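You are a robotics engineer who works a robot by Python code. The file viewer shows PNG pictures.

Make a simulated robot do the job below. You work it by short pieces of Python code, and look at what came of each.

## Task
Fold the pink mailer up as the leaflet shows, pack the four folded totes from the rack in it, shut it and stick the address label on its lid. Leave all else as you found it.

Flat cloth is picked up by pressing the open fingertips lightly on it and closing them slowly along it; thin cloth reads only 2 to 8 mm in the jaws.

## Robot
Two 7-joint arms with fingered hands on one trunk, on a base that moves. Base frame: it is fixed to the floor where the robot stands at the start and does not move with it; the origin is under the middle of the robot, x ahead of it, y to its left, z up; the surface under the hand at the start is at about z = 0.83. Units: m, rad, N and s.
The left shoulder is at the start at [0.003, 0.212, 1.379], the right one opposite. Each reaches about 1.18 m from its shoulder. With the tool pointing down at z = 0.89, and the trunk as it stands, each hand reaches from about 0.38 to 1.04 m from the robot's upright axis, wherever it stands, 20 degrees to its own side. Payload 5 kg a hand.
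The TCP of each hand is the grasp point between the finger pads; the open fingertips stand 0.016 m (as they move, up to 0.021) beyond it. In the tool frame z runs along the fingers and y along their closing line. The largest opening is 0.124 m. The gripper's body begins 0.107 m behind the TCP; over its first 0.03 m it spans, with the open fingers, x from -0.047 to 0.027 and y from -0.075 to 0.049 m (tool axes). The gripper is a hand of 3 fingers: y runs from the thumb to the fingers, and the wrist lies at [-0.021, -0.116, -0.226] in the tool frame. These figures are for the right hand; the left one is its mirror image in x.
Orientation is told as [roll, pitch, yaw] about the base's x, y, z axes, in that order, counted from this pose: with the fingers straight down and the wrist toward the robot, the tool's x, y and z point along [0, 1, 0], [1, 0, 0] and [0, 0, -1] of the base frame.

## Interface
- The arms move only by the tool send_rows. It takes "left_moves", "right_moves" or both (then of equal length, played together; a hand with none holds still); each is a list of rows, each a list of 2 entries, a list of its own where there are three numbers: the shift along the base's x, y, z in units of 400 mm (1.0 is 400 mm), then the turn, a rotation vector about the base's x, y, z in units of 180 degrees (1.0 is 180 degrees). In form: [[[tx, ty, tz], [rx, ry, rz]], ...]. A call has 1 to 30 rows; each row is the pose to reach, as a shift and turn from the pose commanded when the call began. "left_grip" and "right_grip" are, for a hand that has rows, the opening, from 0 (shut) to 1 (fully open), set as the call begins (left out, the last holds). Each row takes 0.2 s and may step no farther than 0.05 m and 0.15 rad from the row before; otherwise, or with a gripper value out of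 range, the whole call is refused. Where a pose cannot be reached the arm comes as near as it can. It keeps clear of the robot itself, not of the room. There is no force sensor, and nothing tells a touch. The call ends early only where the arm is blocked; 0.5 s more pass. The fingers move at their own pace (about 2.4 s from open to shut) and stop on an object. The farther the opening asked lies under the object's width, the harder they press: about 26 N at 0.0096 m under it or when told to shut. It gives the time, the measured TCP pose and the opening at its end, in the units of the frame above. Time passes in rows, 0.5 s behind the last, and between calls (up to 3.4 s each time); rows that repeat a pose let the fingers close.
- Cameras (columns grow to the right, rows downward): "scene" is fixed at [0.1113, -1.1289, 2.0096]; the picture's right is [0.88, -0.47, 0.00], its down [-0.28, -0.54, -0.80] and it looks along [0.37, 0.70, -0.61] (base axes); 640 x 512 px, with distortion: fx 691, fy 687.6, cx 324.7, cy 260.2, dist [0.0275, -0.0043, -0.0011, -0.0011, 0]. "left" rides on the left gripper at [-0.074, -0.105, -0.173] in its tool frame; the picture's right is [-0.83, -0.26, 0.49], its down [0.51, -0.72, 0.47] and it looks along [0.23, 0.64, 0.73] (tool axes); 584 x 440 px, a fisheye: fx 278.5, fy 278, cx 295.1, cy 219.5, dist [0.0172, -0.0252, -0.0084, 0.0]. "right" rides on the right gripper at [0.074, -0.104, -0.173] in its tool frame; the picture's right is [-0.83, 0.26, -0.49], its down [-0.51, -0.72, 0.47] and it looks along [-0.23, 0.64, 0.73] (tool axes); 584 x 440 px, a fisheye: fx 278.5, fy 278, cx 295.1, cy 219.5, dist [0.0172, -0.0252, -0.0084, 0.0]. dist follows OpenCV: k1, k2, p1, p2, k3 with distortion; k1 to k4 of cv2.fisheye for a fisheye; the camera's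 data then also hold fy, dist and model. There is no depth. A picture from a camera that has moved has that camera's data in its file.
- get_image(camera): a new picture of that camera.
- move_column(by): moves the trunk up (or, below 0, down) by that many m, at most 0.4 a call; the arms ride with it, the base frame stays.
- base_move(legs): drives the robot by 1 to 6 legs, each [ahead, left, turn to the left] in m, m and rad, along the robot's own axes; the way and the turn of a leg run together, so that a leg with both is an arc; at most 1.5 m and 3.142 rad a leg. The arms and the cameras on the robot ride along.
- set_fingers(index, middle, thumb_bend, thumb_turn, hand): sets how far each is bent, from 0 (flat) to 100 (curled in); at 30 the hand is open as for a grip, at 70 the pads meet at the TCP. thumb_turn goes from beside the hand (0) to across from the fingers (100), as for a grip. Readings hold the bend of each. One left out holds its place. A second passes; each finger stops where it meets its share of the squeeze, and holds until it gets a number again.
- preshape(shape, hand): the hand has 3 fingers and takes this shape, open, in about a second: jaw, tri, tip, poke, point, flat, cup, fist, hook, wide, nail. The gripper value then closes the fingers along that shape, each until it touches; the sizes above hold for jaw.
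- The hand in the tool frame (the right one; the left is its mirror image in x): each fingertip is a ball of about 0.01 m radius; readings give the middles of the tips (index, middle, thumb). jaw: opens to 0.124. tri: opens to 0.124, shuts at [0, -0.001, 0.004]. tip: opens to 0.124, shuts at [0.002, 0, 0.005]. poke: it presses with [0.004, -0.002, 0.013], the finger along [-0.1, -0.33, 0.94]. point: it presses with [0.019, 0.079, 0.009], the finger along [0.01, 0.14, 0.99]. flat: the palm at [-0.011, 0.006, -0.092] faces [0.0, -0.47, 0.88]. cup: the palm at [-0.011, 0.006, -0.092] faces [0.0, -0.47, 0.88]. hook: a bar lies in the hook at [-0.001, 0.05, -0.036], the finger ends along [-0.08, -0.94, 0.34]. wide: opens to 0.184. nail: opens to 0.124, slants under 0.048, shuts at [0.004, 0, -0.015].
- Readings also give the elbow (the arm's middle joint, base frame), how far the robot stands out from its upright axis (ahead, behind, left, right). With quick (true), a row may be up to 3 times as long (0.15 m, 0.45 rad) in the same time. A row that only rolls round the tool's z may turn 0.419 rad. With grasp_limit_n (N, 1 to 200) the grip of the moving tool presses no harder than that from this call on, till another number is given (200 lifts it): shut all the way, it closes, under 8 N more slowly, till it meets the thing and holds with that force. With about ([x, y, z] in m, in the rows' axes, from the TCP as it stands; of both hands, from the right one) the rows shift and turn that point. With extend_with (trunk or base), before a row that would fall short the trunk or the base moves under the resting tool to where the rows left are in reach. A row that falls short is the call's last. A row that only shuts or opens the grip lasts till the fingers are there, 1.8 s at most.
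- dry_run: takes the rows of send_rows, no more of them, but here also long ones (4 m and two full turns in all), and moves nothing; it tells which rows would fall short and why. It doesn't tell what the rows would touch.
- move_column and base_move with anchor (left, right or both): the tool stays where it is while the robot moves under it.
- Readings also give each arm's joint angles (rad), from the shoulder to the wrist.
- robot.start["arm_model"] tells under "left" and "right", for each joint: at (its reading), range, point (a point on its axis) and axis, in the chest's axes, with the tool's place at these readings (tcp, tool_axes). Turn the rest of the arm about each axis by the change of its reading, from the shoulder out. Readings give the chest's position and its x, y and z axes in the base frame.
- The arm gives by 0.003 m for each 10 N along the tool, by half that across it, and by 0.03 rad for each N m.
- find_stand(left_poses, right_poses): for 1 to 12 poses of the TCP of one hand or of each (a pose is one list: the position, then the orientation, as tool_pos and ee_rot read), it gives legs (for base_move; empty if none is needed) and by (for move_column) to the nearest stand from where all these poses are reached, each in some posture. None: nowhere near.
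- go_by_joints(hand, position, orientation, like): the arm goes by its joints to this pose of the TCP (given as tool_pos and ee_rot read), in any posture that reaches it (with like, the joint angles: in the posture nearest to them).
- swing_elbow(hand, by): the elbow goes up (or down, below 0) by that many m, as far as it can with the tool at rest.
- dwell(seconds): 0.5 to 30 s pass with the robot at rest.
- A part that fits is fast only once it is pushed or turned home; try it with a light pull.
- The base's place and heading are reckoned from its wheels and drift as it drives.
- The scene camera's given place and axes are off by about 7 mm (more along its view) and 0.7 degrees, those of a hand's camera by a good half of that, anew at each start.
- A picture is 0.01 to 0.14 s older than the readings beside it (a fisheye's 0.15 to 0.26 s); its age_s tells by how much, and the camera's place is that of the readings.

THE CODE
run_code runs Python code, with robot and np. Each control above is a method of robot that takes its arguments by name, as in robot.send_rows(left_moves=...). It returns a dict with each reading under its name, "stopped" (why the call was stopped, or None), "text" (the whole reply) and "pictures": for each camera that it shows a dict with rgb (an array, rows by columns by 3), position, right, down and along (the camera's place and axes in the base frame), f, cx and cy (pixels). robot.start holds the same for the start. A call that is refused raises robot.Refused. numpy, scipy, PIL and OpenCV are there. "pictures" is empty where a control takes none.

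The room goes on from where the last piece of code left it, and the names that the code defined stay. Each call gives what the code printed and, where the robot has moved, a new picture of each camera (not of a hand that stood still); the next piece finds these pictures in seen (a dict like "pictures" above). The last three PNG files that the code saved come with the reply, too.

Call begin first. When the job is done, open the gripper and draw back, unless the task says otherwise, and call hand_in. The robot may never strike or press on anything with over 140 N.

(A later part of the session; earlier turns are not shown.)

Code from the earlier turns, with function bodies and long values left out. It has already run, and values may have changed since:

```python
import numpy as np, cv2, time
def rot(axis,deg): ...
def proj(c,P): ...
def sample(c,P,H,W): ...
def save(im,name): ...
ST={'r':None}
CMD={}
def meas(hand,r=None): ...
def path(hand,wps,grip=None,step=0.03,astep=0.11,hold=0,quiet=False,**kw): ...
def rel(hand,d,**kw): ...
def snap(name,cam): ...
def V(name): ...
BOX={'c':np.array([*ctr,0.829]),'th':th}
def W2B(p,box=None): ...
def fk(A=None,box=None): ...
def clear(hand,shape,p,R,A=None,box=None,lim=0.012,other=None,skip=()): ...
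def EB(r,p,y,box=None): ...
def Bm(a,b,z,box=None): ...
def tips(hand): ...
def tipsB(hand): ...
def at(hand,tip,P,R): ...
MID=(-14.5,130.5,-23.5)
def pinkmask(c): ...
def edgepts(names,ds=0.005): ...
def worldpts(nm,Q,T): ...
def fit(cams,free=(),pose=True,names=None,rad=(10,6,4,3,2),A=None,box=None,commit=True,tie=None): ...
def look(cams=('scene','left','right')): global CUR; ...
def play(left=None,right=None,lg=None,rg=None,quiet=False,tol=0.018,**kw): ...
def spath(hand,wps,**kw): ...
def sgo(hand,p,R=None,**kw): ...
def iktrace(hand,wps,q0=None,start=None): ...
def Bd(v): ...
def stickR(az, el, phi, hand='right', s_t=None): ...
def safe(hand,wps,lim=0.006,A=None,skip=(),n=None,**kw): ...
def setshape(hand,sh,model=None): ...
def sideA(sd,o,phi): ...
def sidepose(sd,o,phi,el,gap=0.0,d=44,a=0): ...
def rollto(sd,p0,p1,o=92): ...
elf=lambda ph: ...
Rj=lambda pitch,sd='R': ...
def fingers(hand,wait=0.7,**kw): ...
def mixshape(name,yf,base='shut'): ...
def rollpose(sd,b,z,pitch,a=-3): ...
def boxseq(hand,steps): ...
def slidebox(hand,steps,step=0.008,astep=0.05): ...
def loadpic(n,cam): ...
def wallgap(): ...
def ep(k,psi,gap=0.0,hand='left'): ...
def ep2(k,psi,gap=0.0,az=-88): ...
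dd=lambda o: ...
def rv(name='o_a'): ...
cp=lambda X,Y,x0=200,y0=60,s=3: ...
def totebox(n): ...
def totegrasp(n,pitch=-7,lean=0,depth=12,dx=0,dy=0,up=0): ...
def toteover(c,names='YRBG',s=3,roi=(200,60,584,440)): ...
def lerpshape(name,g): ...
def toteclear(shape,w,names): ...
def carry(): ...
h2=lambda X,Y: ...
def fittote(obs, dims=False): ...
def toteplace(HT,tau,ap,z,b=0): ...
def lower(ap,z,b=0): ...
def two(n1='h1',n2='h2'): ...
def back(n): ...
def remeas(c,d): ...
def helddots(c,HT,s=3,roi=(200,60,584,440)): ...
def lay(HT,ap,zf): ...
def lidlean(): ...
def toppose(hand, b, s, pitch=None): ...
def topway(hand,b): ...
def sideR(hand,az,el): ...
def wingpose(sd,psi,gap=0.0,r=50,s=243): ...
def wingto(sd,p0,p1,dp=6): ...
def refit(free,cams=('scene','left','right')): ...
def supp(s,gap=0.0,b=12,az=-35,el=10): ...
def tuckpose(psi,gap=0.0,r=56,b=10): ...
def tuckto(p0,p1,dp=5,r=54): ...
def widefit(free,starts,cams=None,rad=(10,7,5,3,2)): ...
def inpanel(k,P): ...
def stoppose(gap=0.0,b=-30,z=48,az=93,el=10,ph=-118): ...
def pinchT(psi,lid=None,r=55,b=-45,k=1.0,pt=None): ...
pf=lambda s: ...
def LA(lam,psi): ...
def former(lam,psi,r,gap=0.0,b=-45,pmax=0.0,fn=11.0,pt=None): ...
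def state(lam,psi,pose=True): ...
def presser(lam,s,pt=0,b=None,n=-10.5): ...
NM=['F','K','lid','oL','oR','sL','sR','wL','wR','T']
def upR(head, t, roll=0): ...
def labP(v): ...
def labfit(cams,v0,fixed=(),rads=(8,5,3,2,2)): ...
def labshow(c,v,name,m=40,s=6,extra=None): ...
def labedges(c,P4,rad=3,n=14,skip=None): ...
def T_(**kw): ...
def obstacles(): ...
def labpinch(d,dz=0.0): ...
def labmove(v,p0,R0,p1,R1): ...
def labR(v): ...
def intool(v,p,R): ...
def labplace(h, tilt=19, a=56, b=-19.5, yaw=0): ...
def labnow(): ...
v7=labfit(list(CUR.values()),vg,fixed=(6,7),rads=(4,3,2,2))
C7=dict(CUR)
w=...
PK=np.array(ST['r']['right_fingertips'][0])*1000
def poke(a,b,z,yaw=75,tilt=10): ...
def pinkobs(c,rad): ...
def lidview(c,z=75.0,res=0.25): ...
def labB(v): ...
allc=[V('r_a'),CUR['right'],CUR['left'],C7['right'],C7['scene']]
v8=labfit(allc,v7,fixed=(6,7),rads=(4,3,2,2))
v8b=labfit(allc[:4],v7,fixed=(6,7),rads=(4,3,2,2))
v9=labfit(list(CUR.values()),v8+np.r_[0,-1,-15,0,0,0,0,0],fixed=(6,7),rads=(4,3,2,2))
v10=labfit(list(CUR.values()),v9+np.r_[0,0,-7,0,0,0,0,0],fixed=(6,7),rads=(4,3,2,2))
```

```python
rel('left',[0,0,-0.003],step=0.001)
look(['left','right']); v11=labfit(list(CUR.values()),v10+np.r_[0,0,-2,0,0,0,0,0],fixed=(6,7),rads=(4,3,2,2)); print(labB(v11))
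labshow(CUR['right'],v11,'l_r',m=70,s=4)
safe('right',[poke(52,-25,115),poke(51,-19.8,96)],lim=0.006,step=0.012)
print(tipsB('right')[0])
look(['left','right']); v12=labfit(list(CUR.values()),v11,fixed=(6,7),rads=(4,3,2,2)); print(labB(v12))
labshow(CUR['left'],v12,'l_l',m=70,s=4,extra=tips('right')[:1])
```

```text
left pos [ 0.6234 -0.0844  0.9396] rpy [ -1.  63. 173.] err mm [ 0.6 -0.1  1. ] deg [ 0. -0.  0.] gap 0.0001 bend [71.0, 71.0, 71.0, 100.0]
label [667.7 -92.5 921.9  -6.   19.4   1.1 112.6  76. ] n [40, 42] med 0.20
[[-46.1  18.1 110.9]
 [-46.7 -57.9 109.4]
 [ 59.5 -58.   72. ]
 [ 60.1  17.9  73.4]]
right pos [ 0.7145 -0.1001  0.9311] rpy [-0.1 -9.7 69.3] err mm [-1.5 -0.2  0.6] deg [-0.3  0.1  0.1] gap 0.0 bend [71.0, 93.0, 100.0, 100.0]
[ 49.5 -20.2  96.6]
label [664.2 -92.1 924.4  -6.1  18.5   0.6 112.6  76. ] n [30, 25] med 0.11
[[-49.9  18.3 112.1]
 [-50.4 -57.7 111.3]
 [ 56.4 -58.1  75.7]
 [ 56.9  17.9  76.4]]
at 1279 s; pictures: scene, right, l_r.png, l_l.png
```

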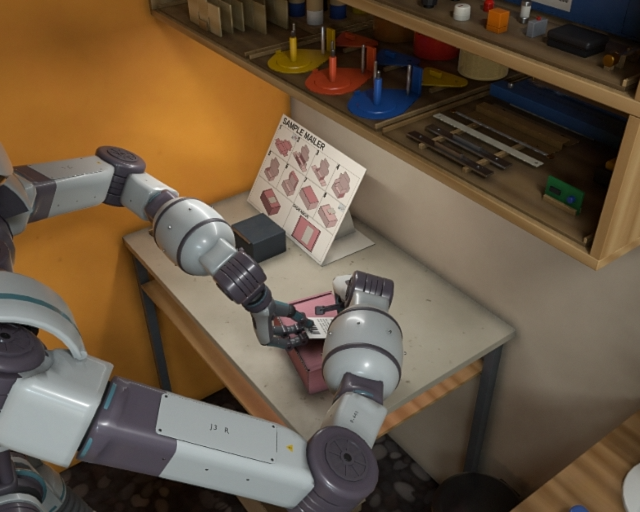

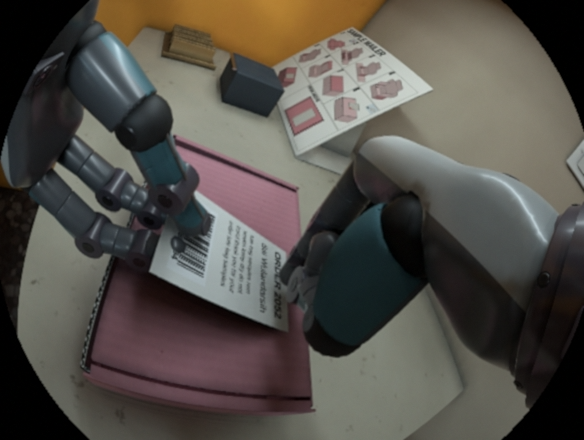

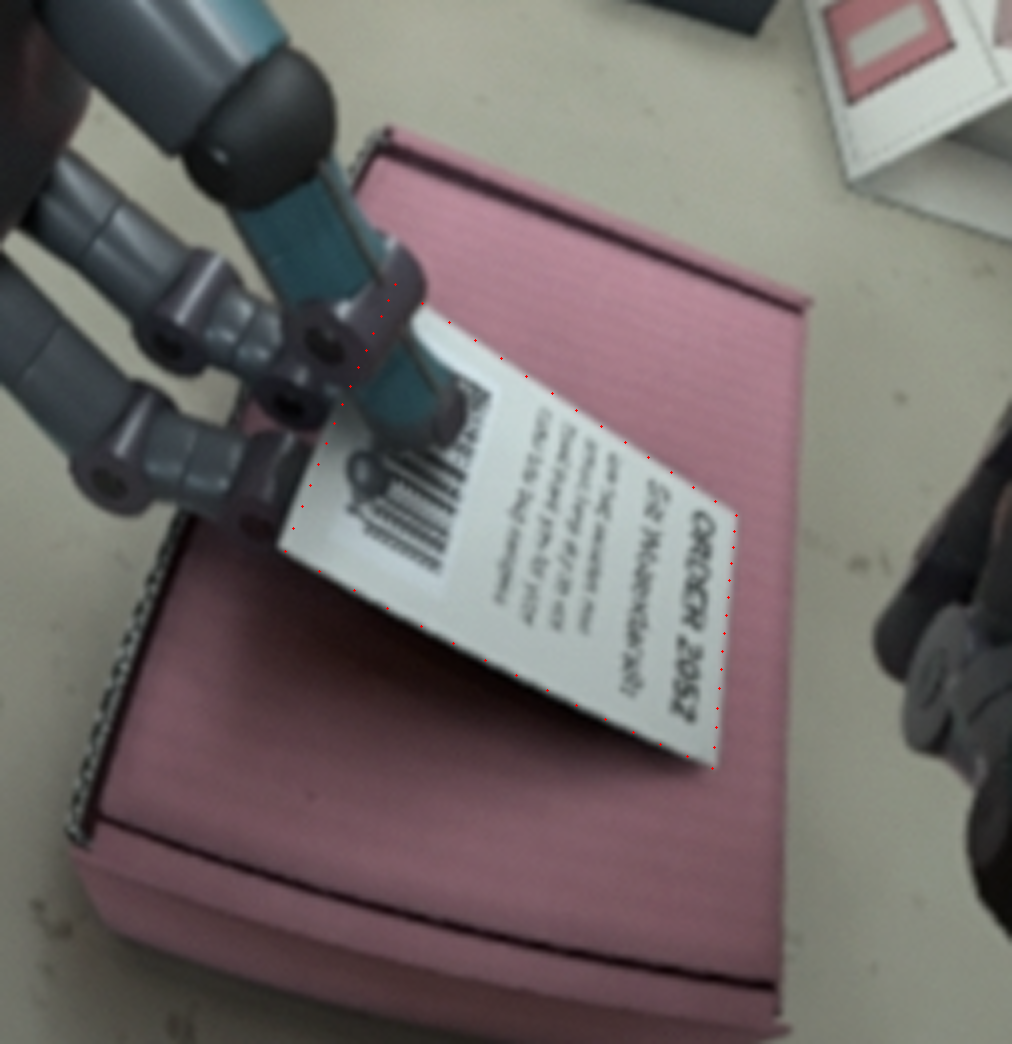

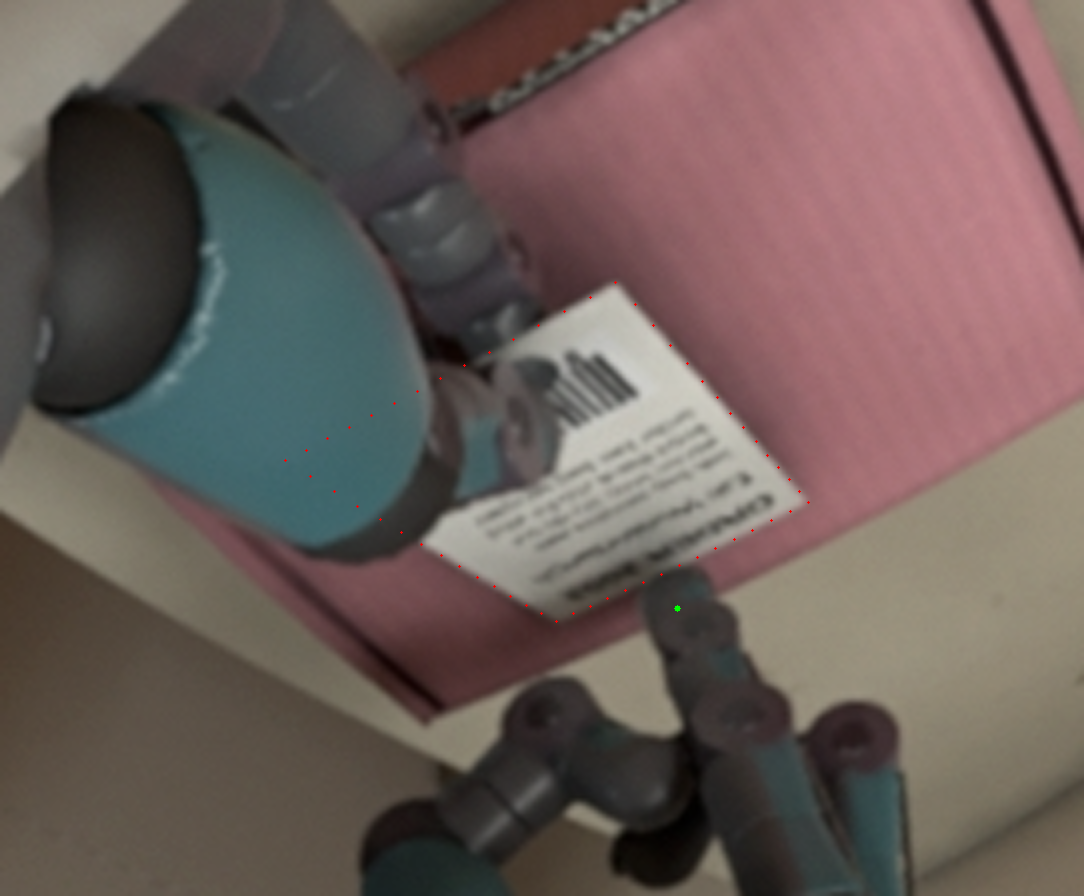

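```python
for z in (90,88,86.5,85):
    sgo('right',*poke(51,-19.8,z),step=0.002,quiet=True); print(z,tipsB('right')[0],ST['r']['right_fingertips'][0],((meas('right')[0]-CMD['right'][0])*1000).round(1))
look(['left','right']); v13=labfit(list(CUR.values()),v12,fixed=(6,7),rads=(4,3,2,2)); print(labB(v13))
labshow(CUR['left'],v13,'l_l',m=70,s=4,extra=tips('right')[:1]); labshow(CUR['right'],v13,'l_r',m=70,s=4)
print(ST['r']['left_bend'])
```

```text
90 [ 50.8 -20.5  93. ] [0.0051, 0.0006, 0.0042] [-0.2 -0.6  3. ]
88 [ 50.1 -21.1  89.3] [0.0051, 0.0006, 0.0042] [-1.  -1.1  1.3]
86.5 [ 50.2 -20.8  89. ] [0.0051, 0.0006, 0.0042] [-0.8 -0.9  2.5]
85 [ 50.3 -20.6  88.8] [0.0051, 0.0006, 0.0042] [-0.7 -0.7  3.8]
label [664.  -92.3 923.3  -6.2  18.6   1.  112.6  76. ] n [27, 23] med 0.05
[[-49.9  18.2 111.4]
 [-50.8 -57.8 110.2]
 [ 55.9 -58.5  74.2]
 [ 56.8  17.5  75.4]]
[71.0, 71.0, 71.0, 100.0]
at 1282 s; pictures: scene, right, l_l.png, l_r.png
```

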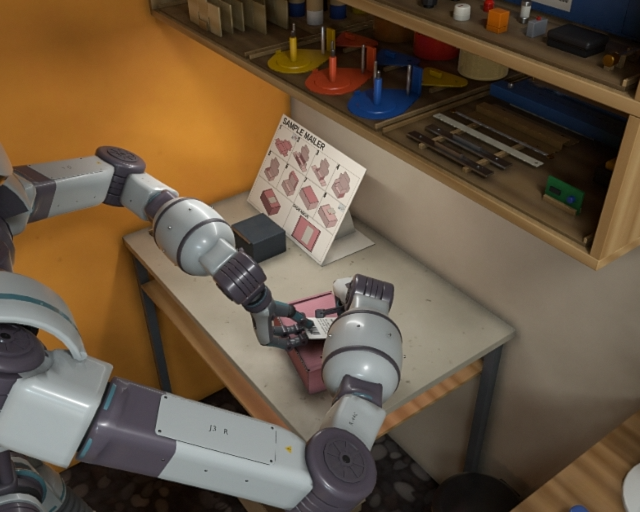

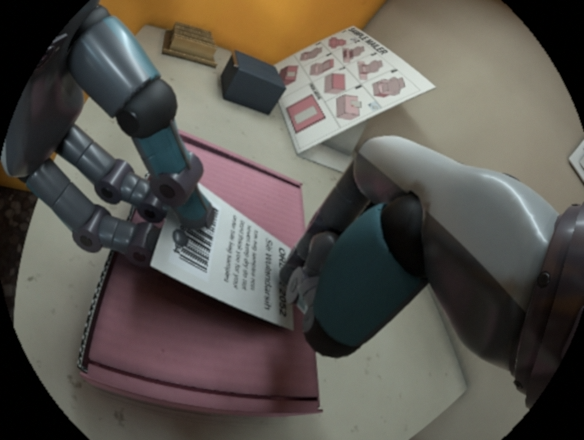

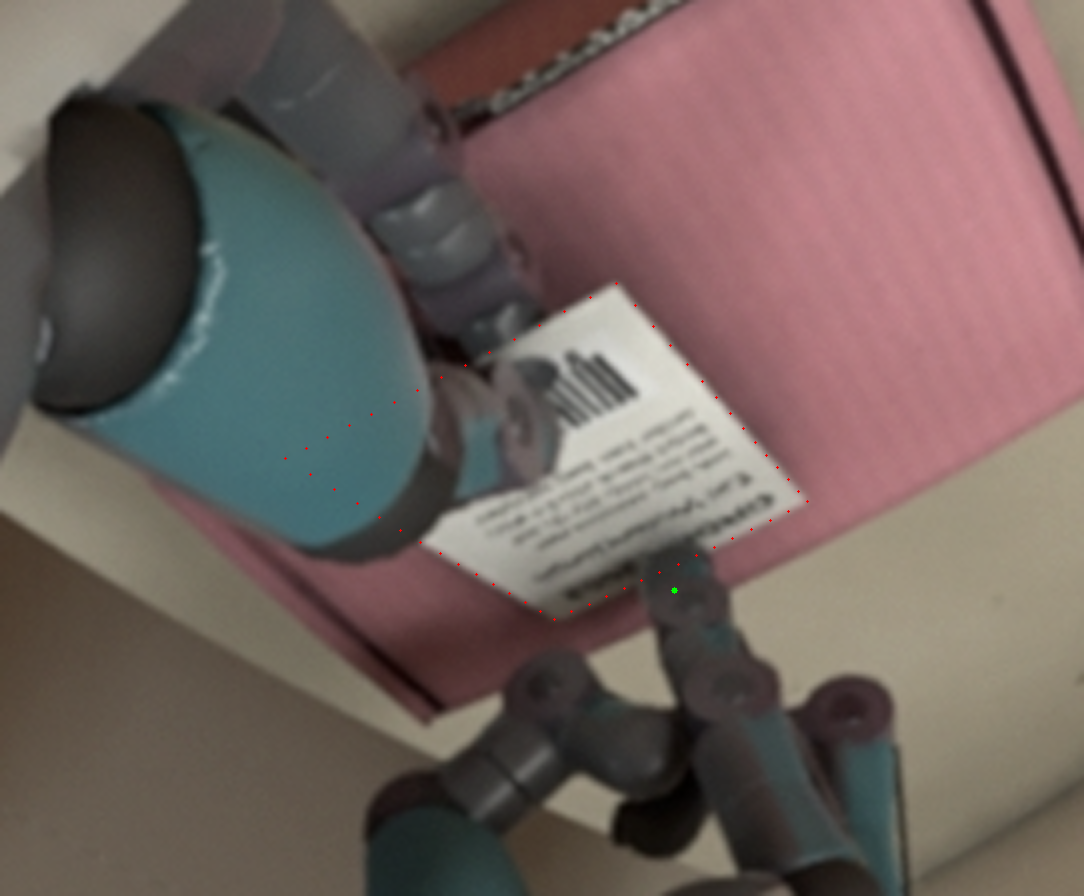

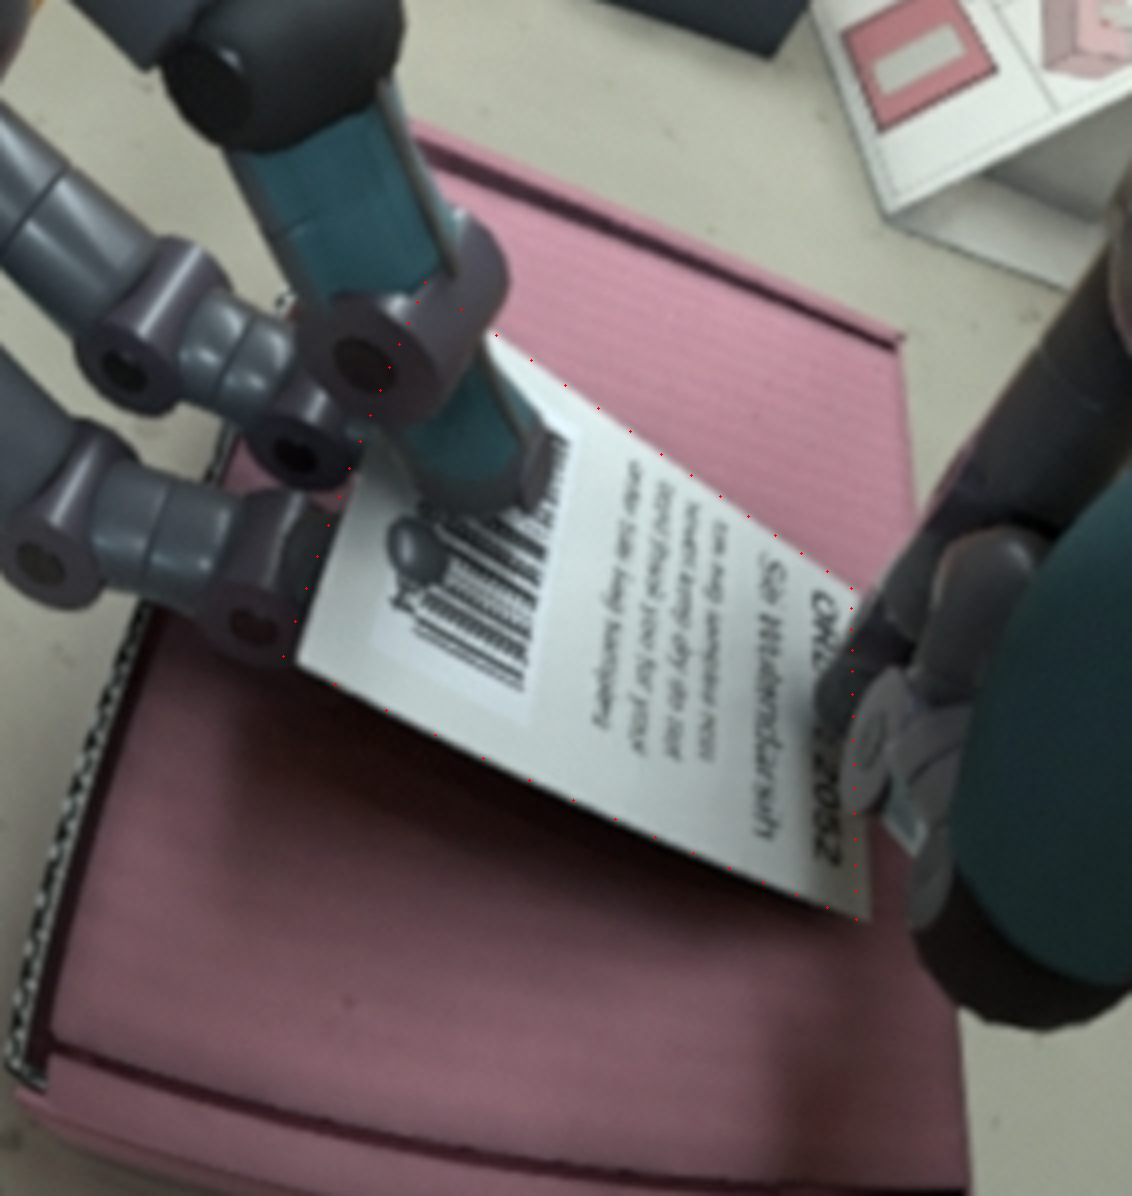

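```python
fingers('left',thumb_bend=55)
print(tipsB('left'))
look(['left','right']); v14=labfit(list(CUR.values()),v13,fixed=(6,7),rads=(5,3,2,2)); print(labB(v14))
labshow(CUR['left'],v14,'l_l',m=70,s=4); labshow(CUR['right'],v14,'l_r',m=70,s=4)
```

```text
left {'thumb_bend': 55} [71.0, 71.0, 60.0, 100.0] [[-0.0089, 0.0073, 0.0042], [0.0155, 0.0079, 0.0036], [0.0044, -0.0337, 0.0044]] []
[[-38.   -7.5 100.9]
 [-38.8 -31.9 100.4]
 [-19.  -21.1 137.1]]
label [665.9 -92.6 923.1  -5.7  19.1   1.2 112.6  76. ] n [24, 24] med 0.13
[[-48.1  17.5 111.8]
 [-48.4 -58.4 110.3]
 [ 58.  -58.1  73.3]
 [ 58.2  17.9  74.8]]
at 1283 s; pictures: scene, left, l_l.png, l_r.png
```

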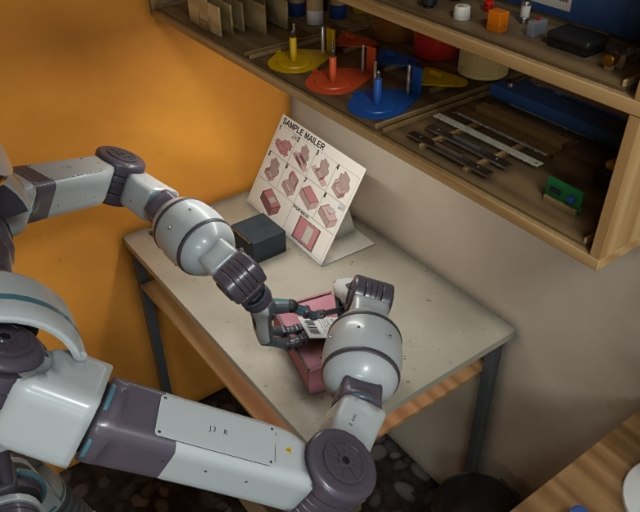

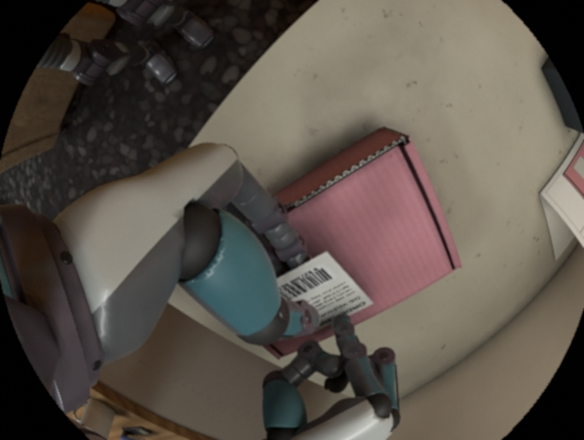

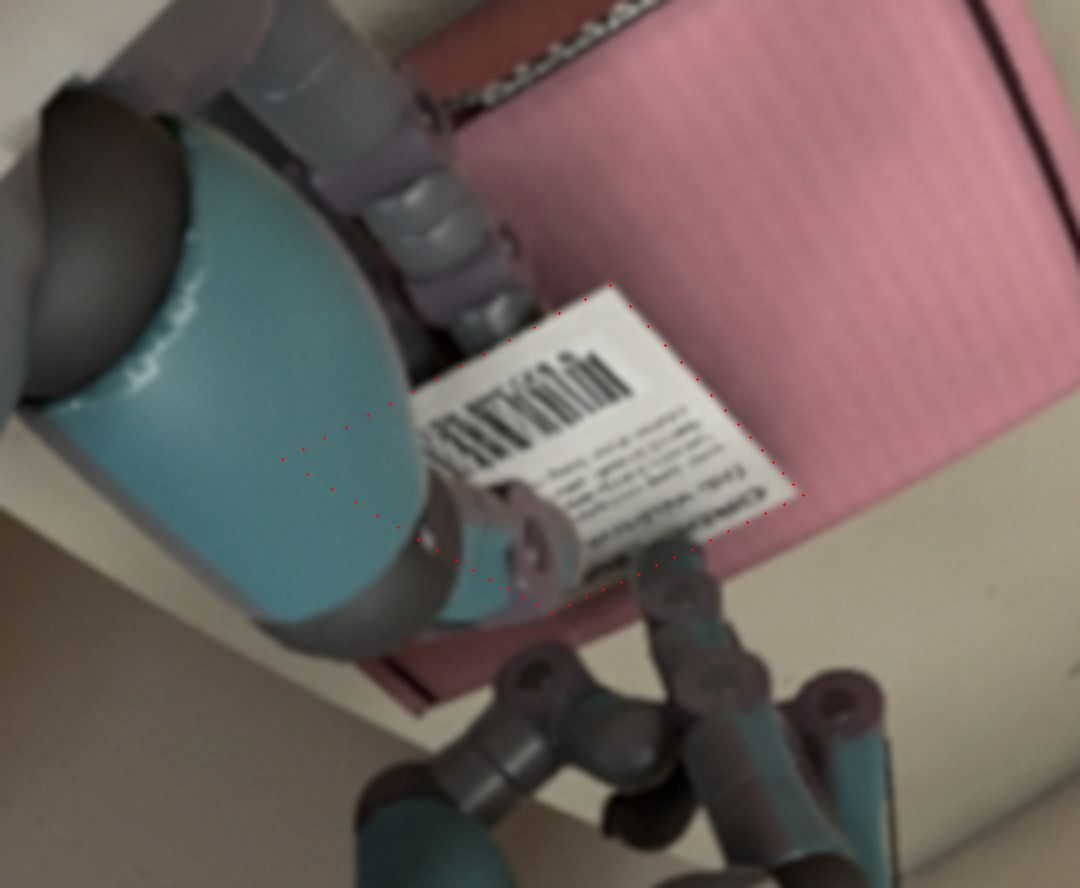

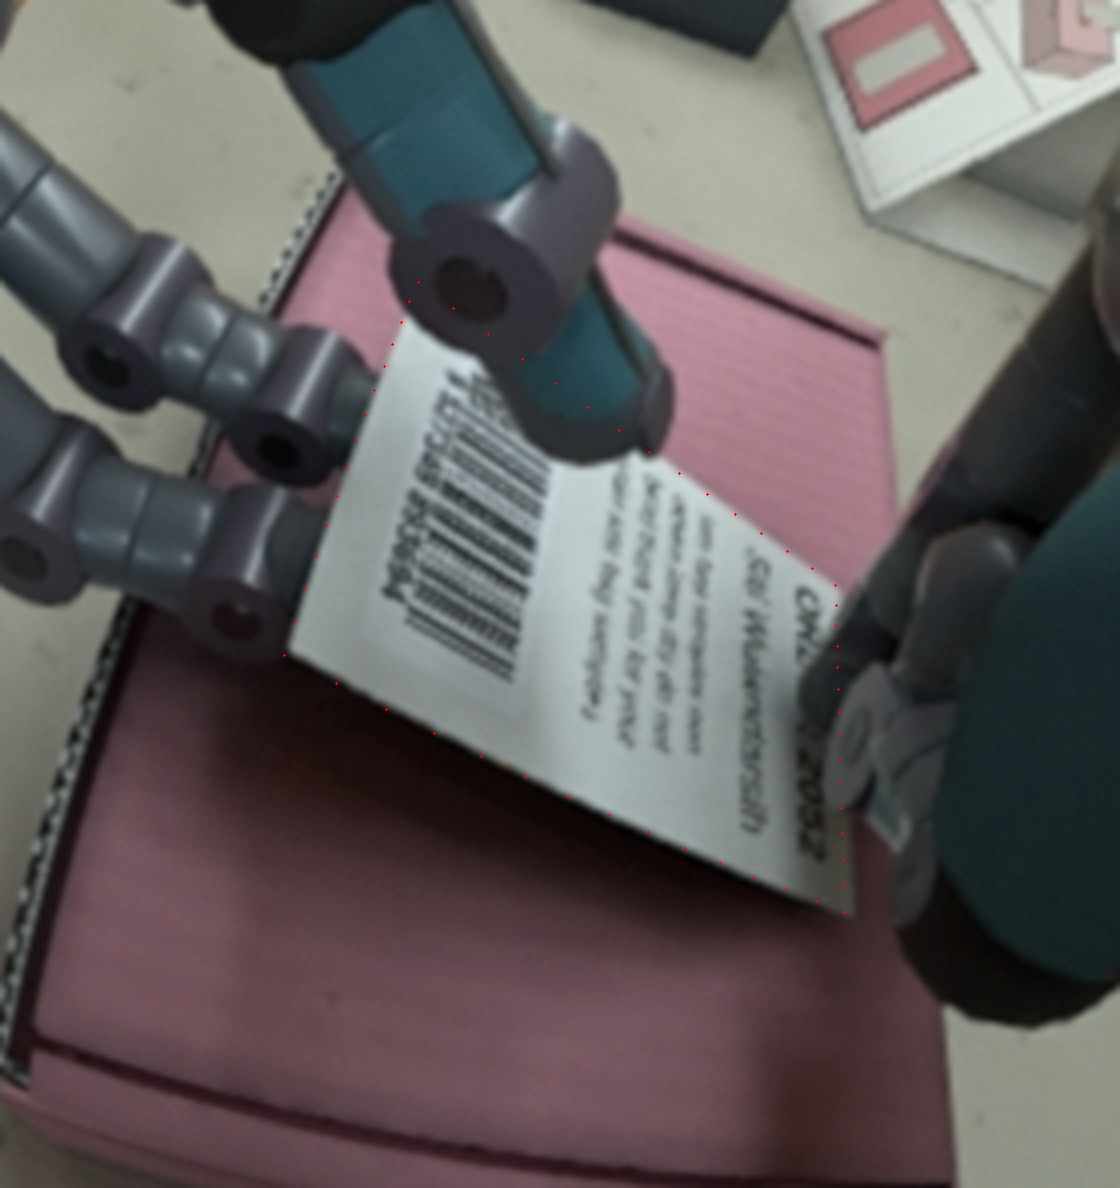

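```python
rel('left',Bd([-0.010,0,0]),step=0.002)
print(tipsB('left'),tipsB('right')[0])
look(['left','right']); v15=labfit(list(CUR.values()),v14,fixed=(6,7),rads=(6,4,2,2)); print(labB(v15))
labshow(CUR['right'],v15,'l_r',m=70,s=4)
```

```text
left pos [ 0.6118 -0.0839  0.9391] rpy [ -1.   62.7 173.2] err mm [-1.  -0.6  0.5] deg [0.1 0.3 0.2] gap 0.0274 bend [71.0, 71.0, 60.0, 100.0]
[[-49.4  -8.2 100.3]
 [-50.2 -32.6  99.8]
 [-30.4 -21.8 136.5]] [ 50.6 -20.2  86.9]
label [665.5 -92.3 920.7  -5.9  17.5   1.2 112.6  76. ] n [25, 27] med 0.13
[[-48.9  18.  107.9]
 [-49.4 -58.  106.3]
 [ 58.  -58.   72.5]
 [ 58.5  18.   74.1]]
at 1285 s; pictures: scene, left, l_r.png
```

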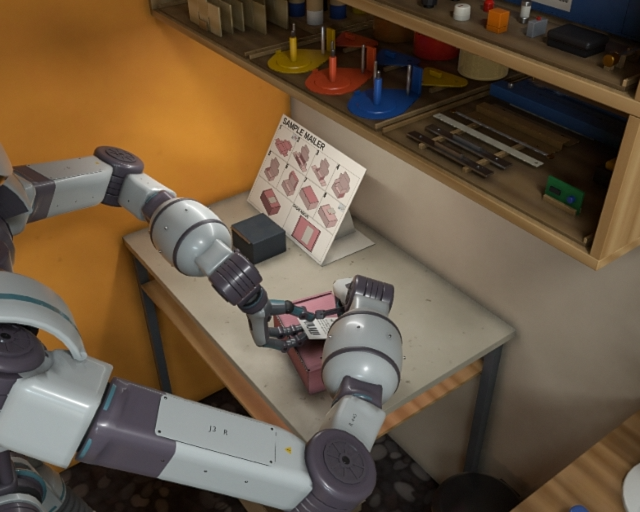

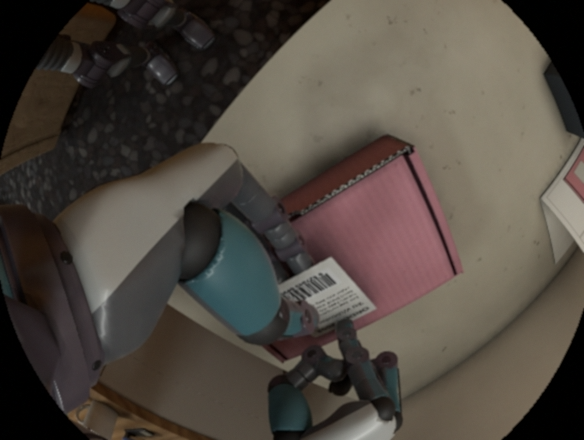

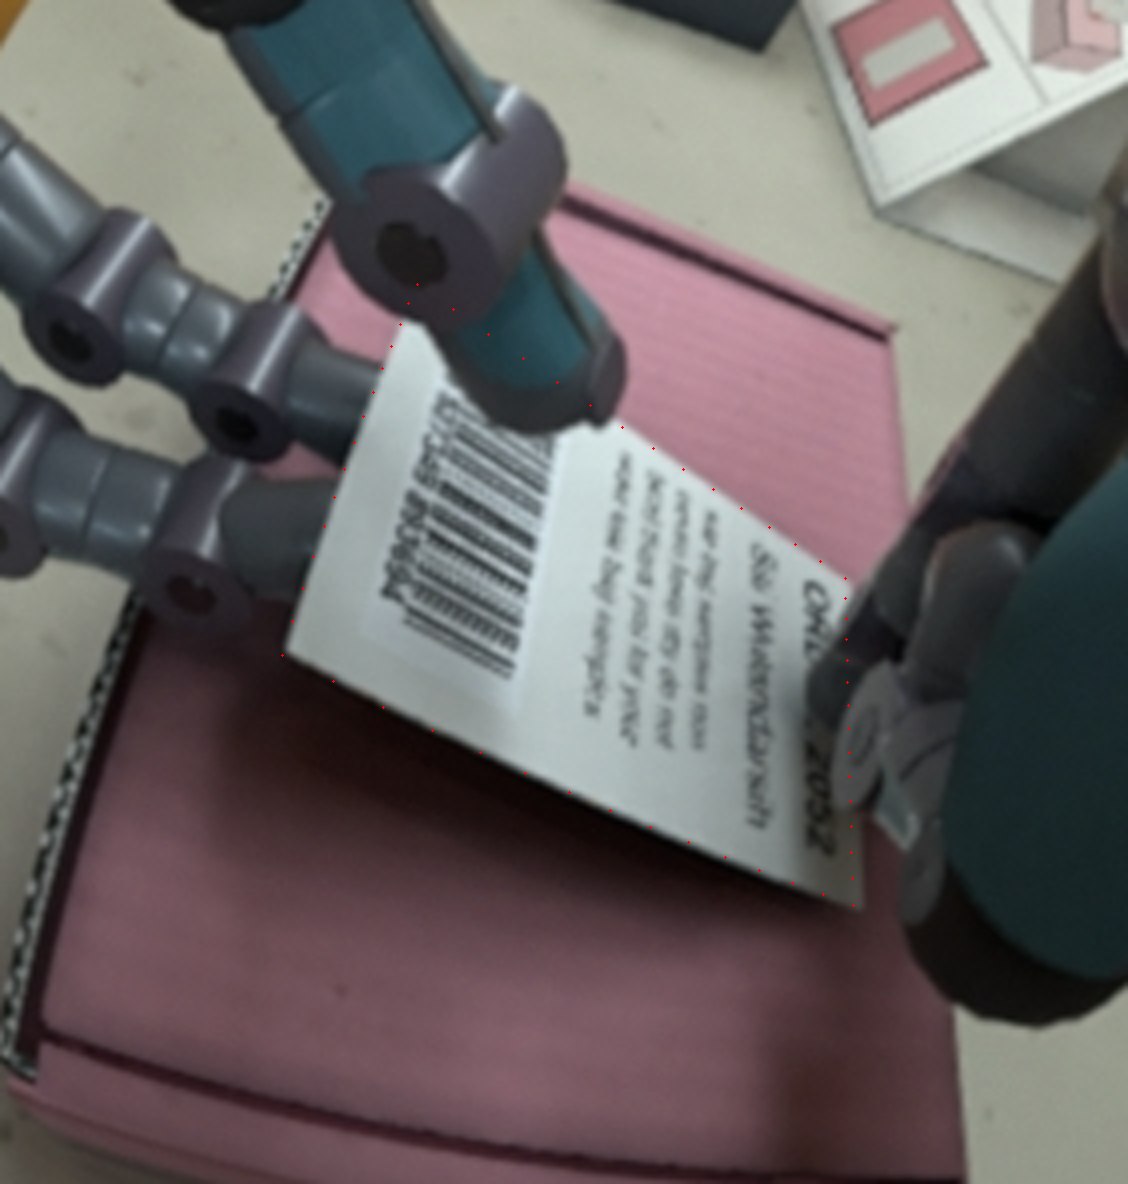

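```python
pl,Rl_=CMD['left']; pr,Rr_=CMD['right']
L_=[(pl+Bd([-0.002*k,0,0]),Rl_) for k in range(1,15)]
R_=[(pr+np.array([0,0,-0.0025*min(1,k/8)]),Rr_) for k in range(1,15)]
play(left=L_,right=R_)
print(tipsB('left'),tipsB('right')[0])
look(); 
vg=np.r_[Bm(2,-20,74)*1000,np.degrees(BOX['th']),0,0,112.6,76]
v16=labfit([CUR['left'],CUR['right']],vg,fixed=(6,7),rads=(8,5,3,2)); print(labB(v16))
labshow(CUR['right'],v16,'l_r',m=70,s=4); save(lidview(CUR['right'],74),'lv'); save(lidview(CUR['left'],74),'lv2')
```

```text
left pos [ 0.5839 -0.0796  0.9383] rpy [ -1.   62.7 173.2] err mm [-1.1  0.8 -0.3] deg [0.1 0.3 0.2] gap 0.0274 bend [71.0, 71.0, 60.0, 100.0]
right pos [ 0.7148 -0.0997  0.9186] rpy [ -0.1 -10.3  69.3] err mm [-1.2  0.2  1.6] deg [ 0.2 -0.1  0.2] gap 0.0 bend [71.0, 93.0, 100.0, 100.0]
[[-77.6  -6.8  99.5]
 [-78.4 -31.2  99. ]
 [-58.6 -20.4 135.7]] [ 50.2 -20.2  84.2]
label [660.6 -91.8 903.8  -6.   -1.5   0.4 112.6  76. ] n [25, 39] med 0.11
[[-56.6  18.2  72.1]
 [-56.8 -57.8  71.5]
 [ 55.8 -58.2  74.5]
 [ 56.   17.8  75. ]]
at 1288 s; pictures: scene, right, left, l_r.png, lv.png, lv2.png
```

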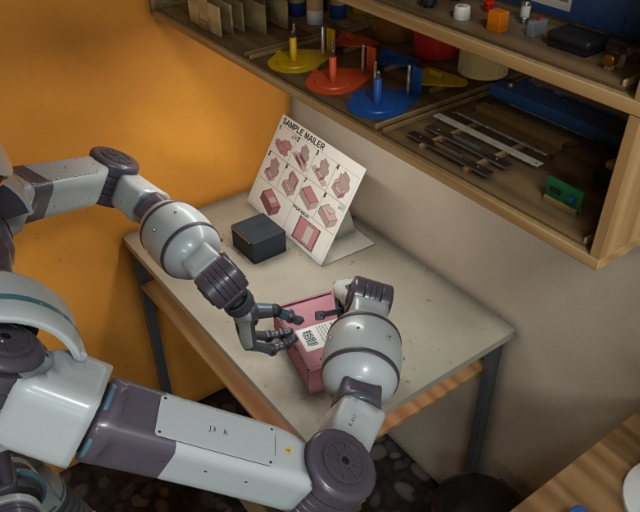

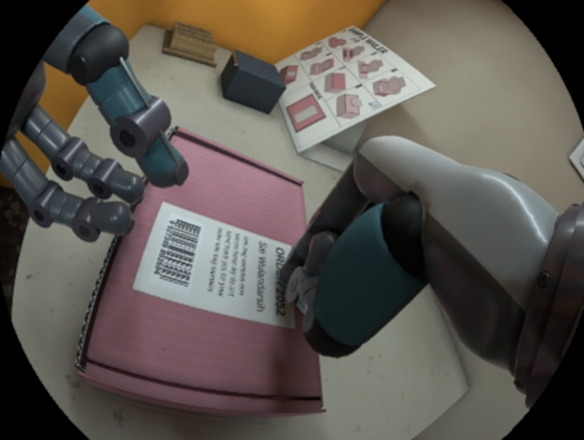

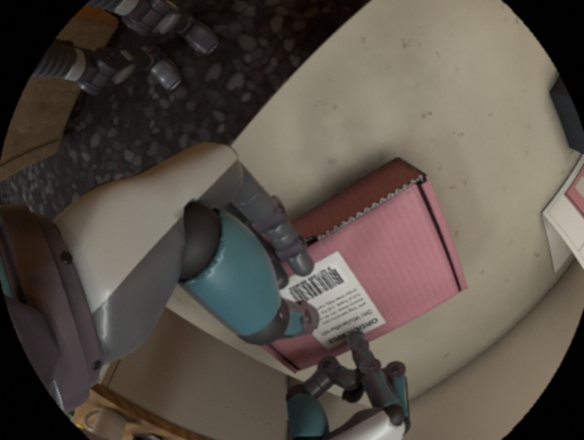

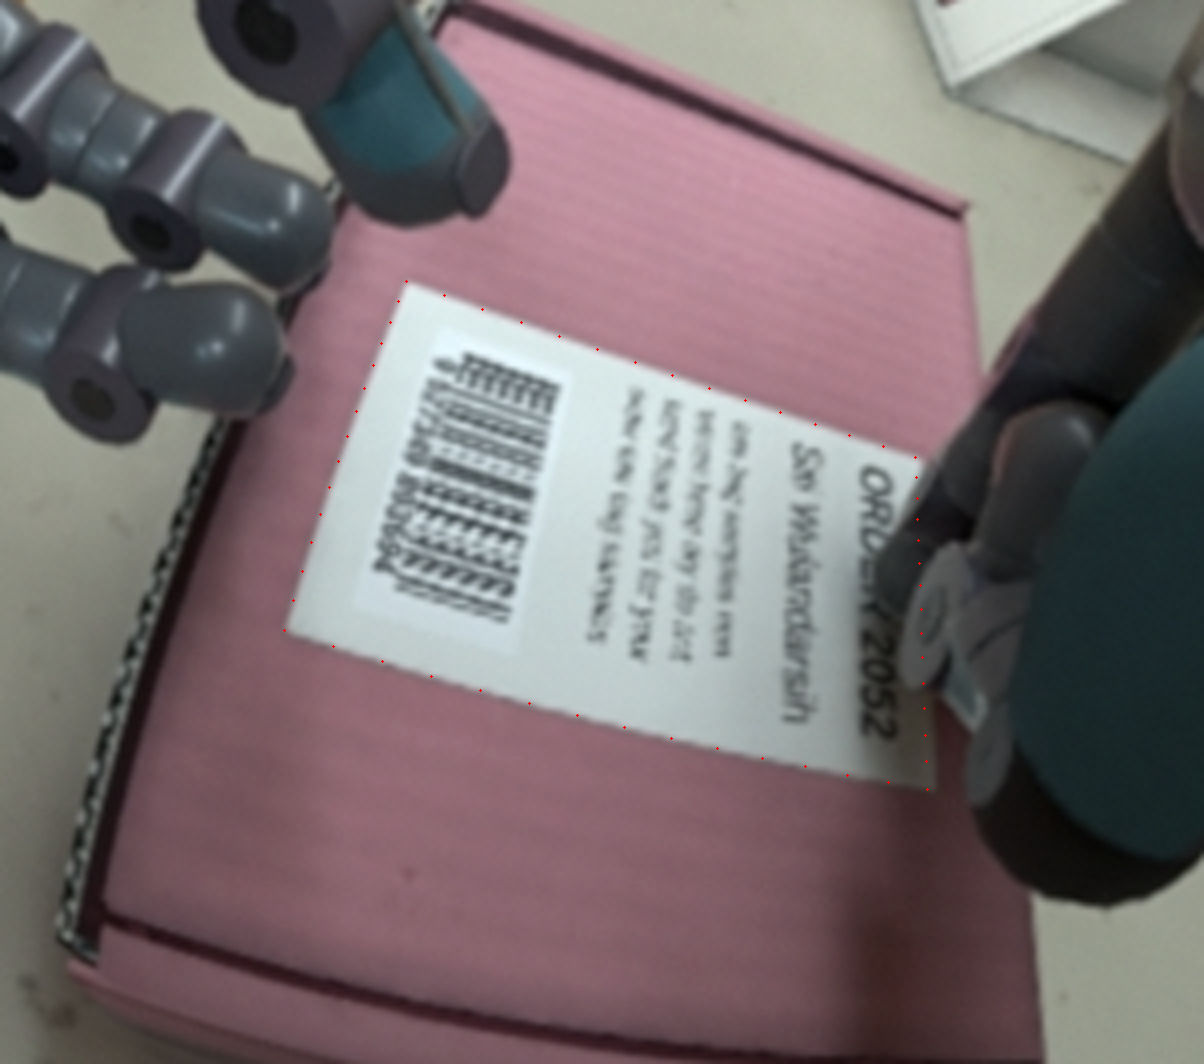

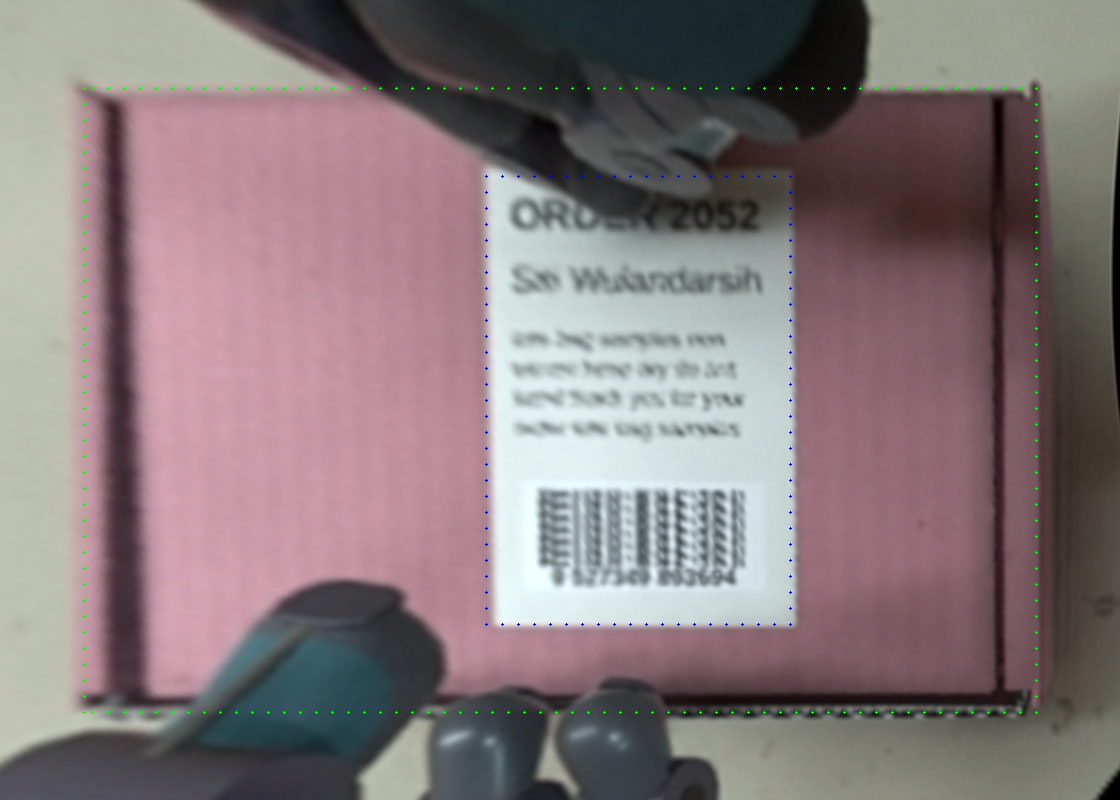

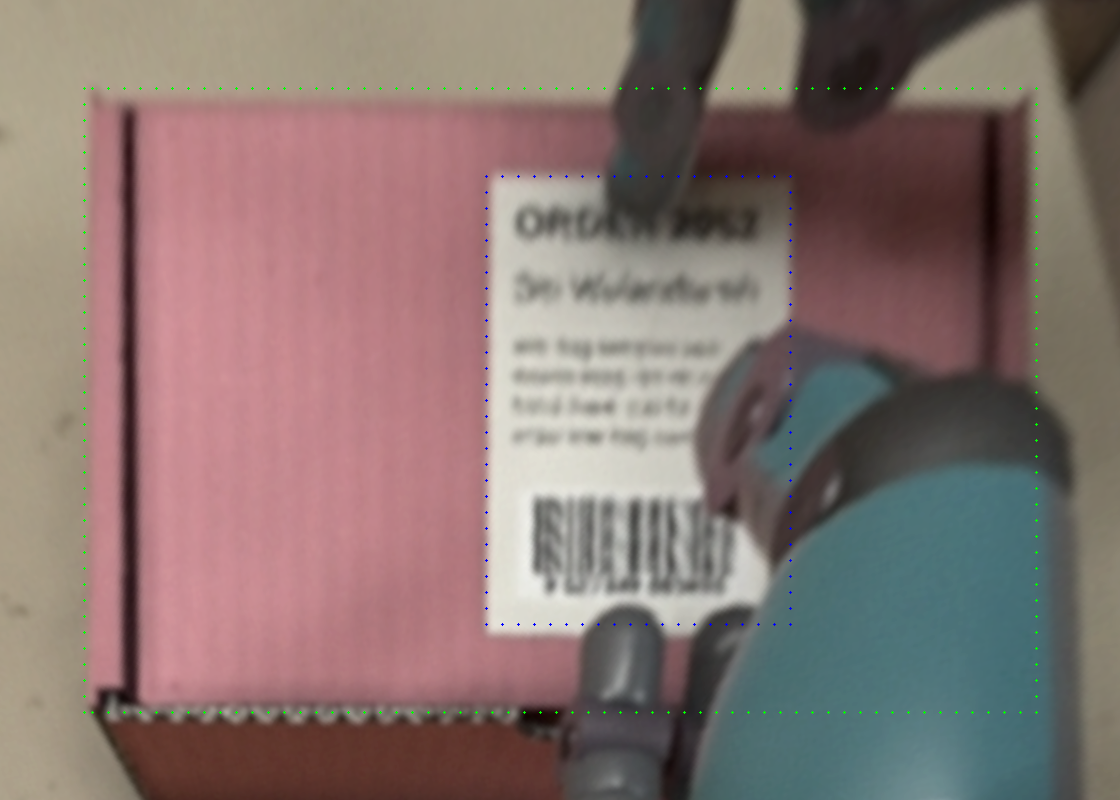

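```python
p,R=CMD['left']
spath('left',[(p+Bd([-0.03,0,0.008]),R),(p+Bd([-0.06,0.05,0.05]),R)],step=0.015)
def press(a,b,depth=4.0,hold=4):
    zs=84.3-(56-a)*0.018
    path('right',[poke(a,b,zs+7)],step=0.02,quiet=True) if CMD['right'][0][2]>Bm(0,0,zs+5)[2] else None
    path('right',[poke(a,b,zs+1),poke(a,b,zs-depth)],step=0.003,hold=hold,quiet=True)
    t=tipsB('right')[0]; e=(meas('right')[0]-CMD['right'][0])*1000
    path('right',[poke(a,b,zs+12)],step=0.008,quiet=True)
    print((a,b),'tip',t,'give',e.round(1),ST['r']['right_bend'])
path('right',[poke(51,-19.8,80.5)],step=0.002,hold=4); print(tipsB('right')[0])
path('right',[poke(51,-19.8,97)],step=0.006,quiet=True)
press(0,-20)
look(); v17=labfit([CUR['left'],CUR['right']],v16,fixed=(6,7),rads=(5,3,2)); print(labB(v17))
save(lidview(CUR['left'],74),'lv2')
```

```text
left pos [ 0.5303 -0.0244  0.9892] rpy [ -1.   62.7 173.2] err mm [-0.1  0.1  0.6] deg [0.1 0.3 0.2] gap 0.0274 bend [71.0, 71.0, 60.0, 100.0]
right pos [ 0.7135 -0.1001  0.918 ] rpy [ -0.1 -10.3  69.3] err mm [-2.5 -0.2  3. ] deg [ 0.2 -0.1  0.2] gap 0.0 bend [71.0, 93.0, 100.0, 100.0]
[ 50.2 -20.7  83.7]
(0, -20) tip [ -2.3 -23.1  82.2] give [-2.7 -2.   3.4] [70.0, 93.0, 100.0, 100.0]
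label [663.  -91.3 901.4  -5.7  -1.5   2.4 112.6  76. ] n [32, 27] med 0.12
[[-54.5  18.5  71. ]
 [-54.2 -57.4  67.8]
 [ 58.3 -57.1  70.7]
 [ 58.   18.8  73.9]]
at 1296 s; pictures: scene, right, left, lv2.png
```

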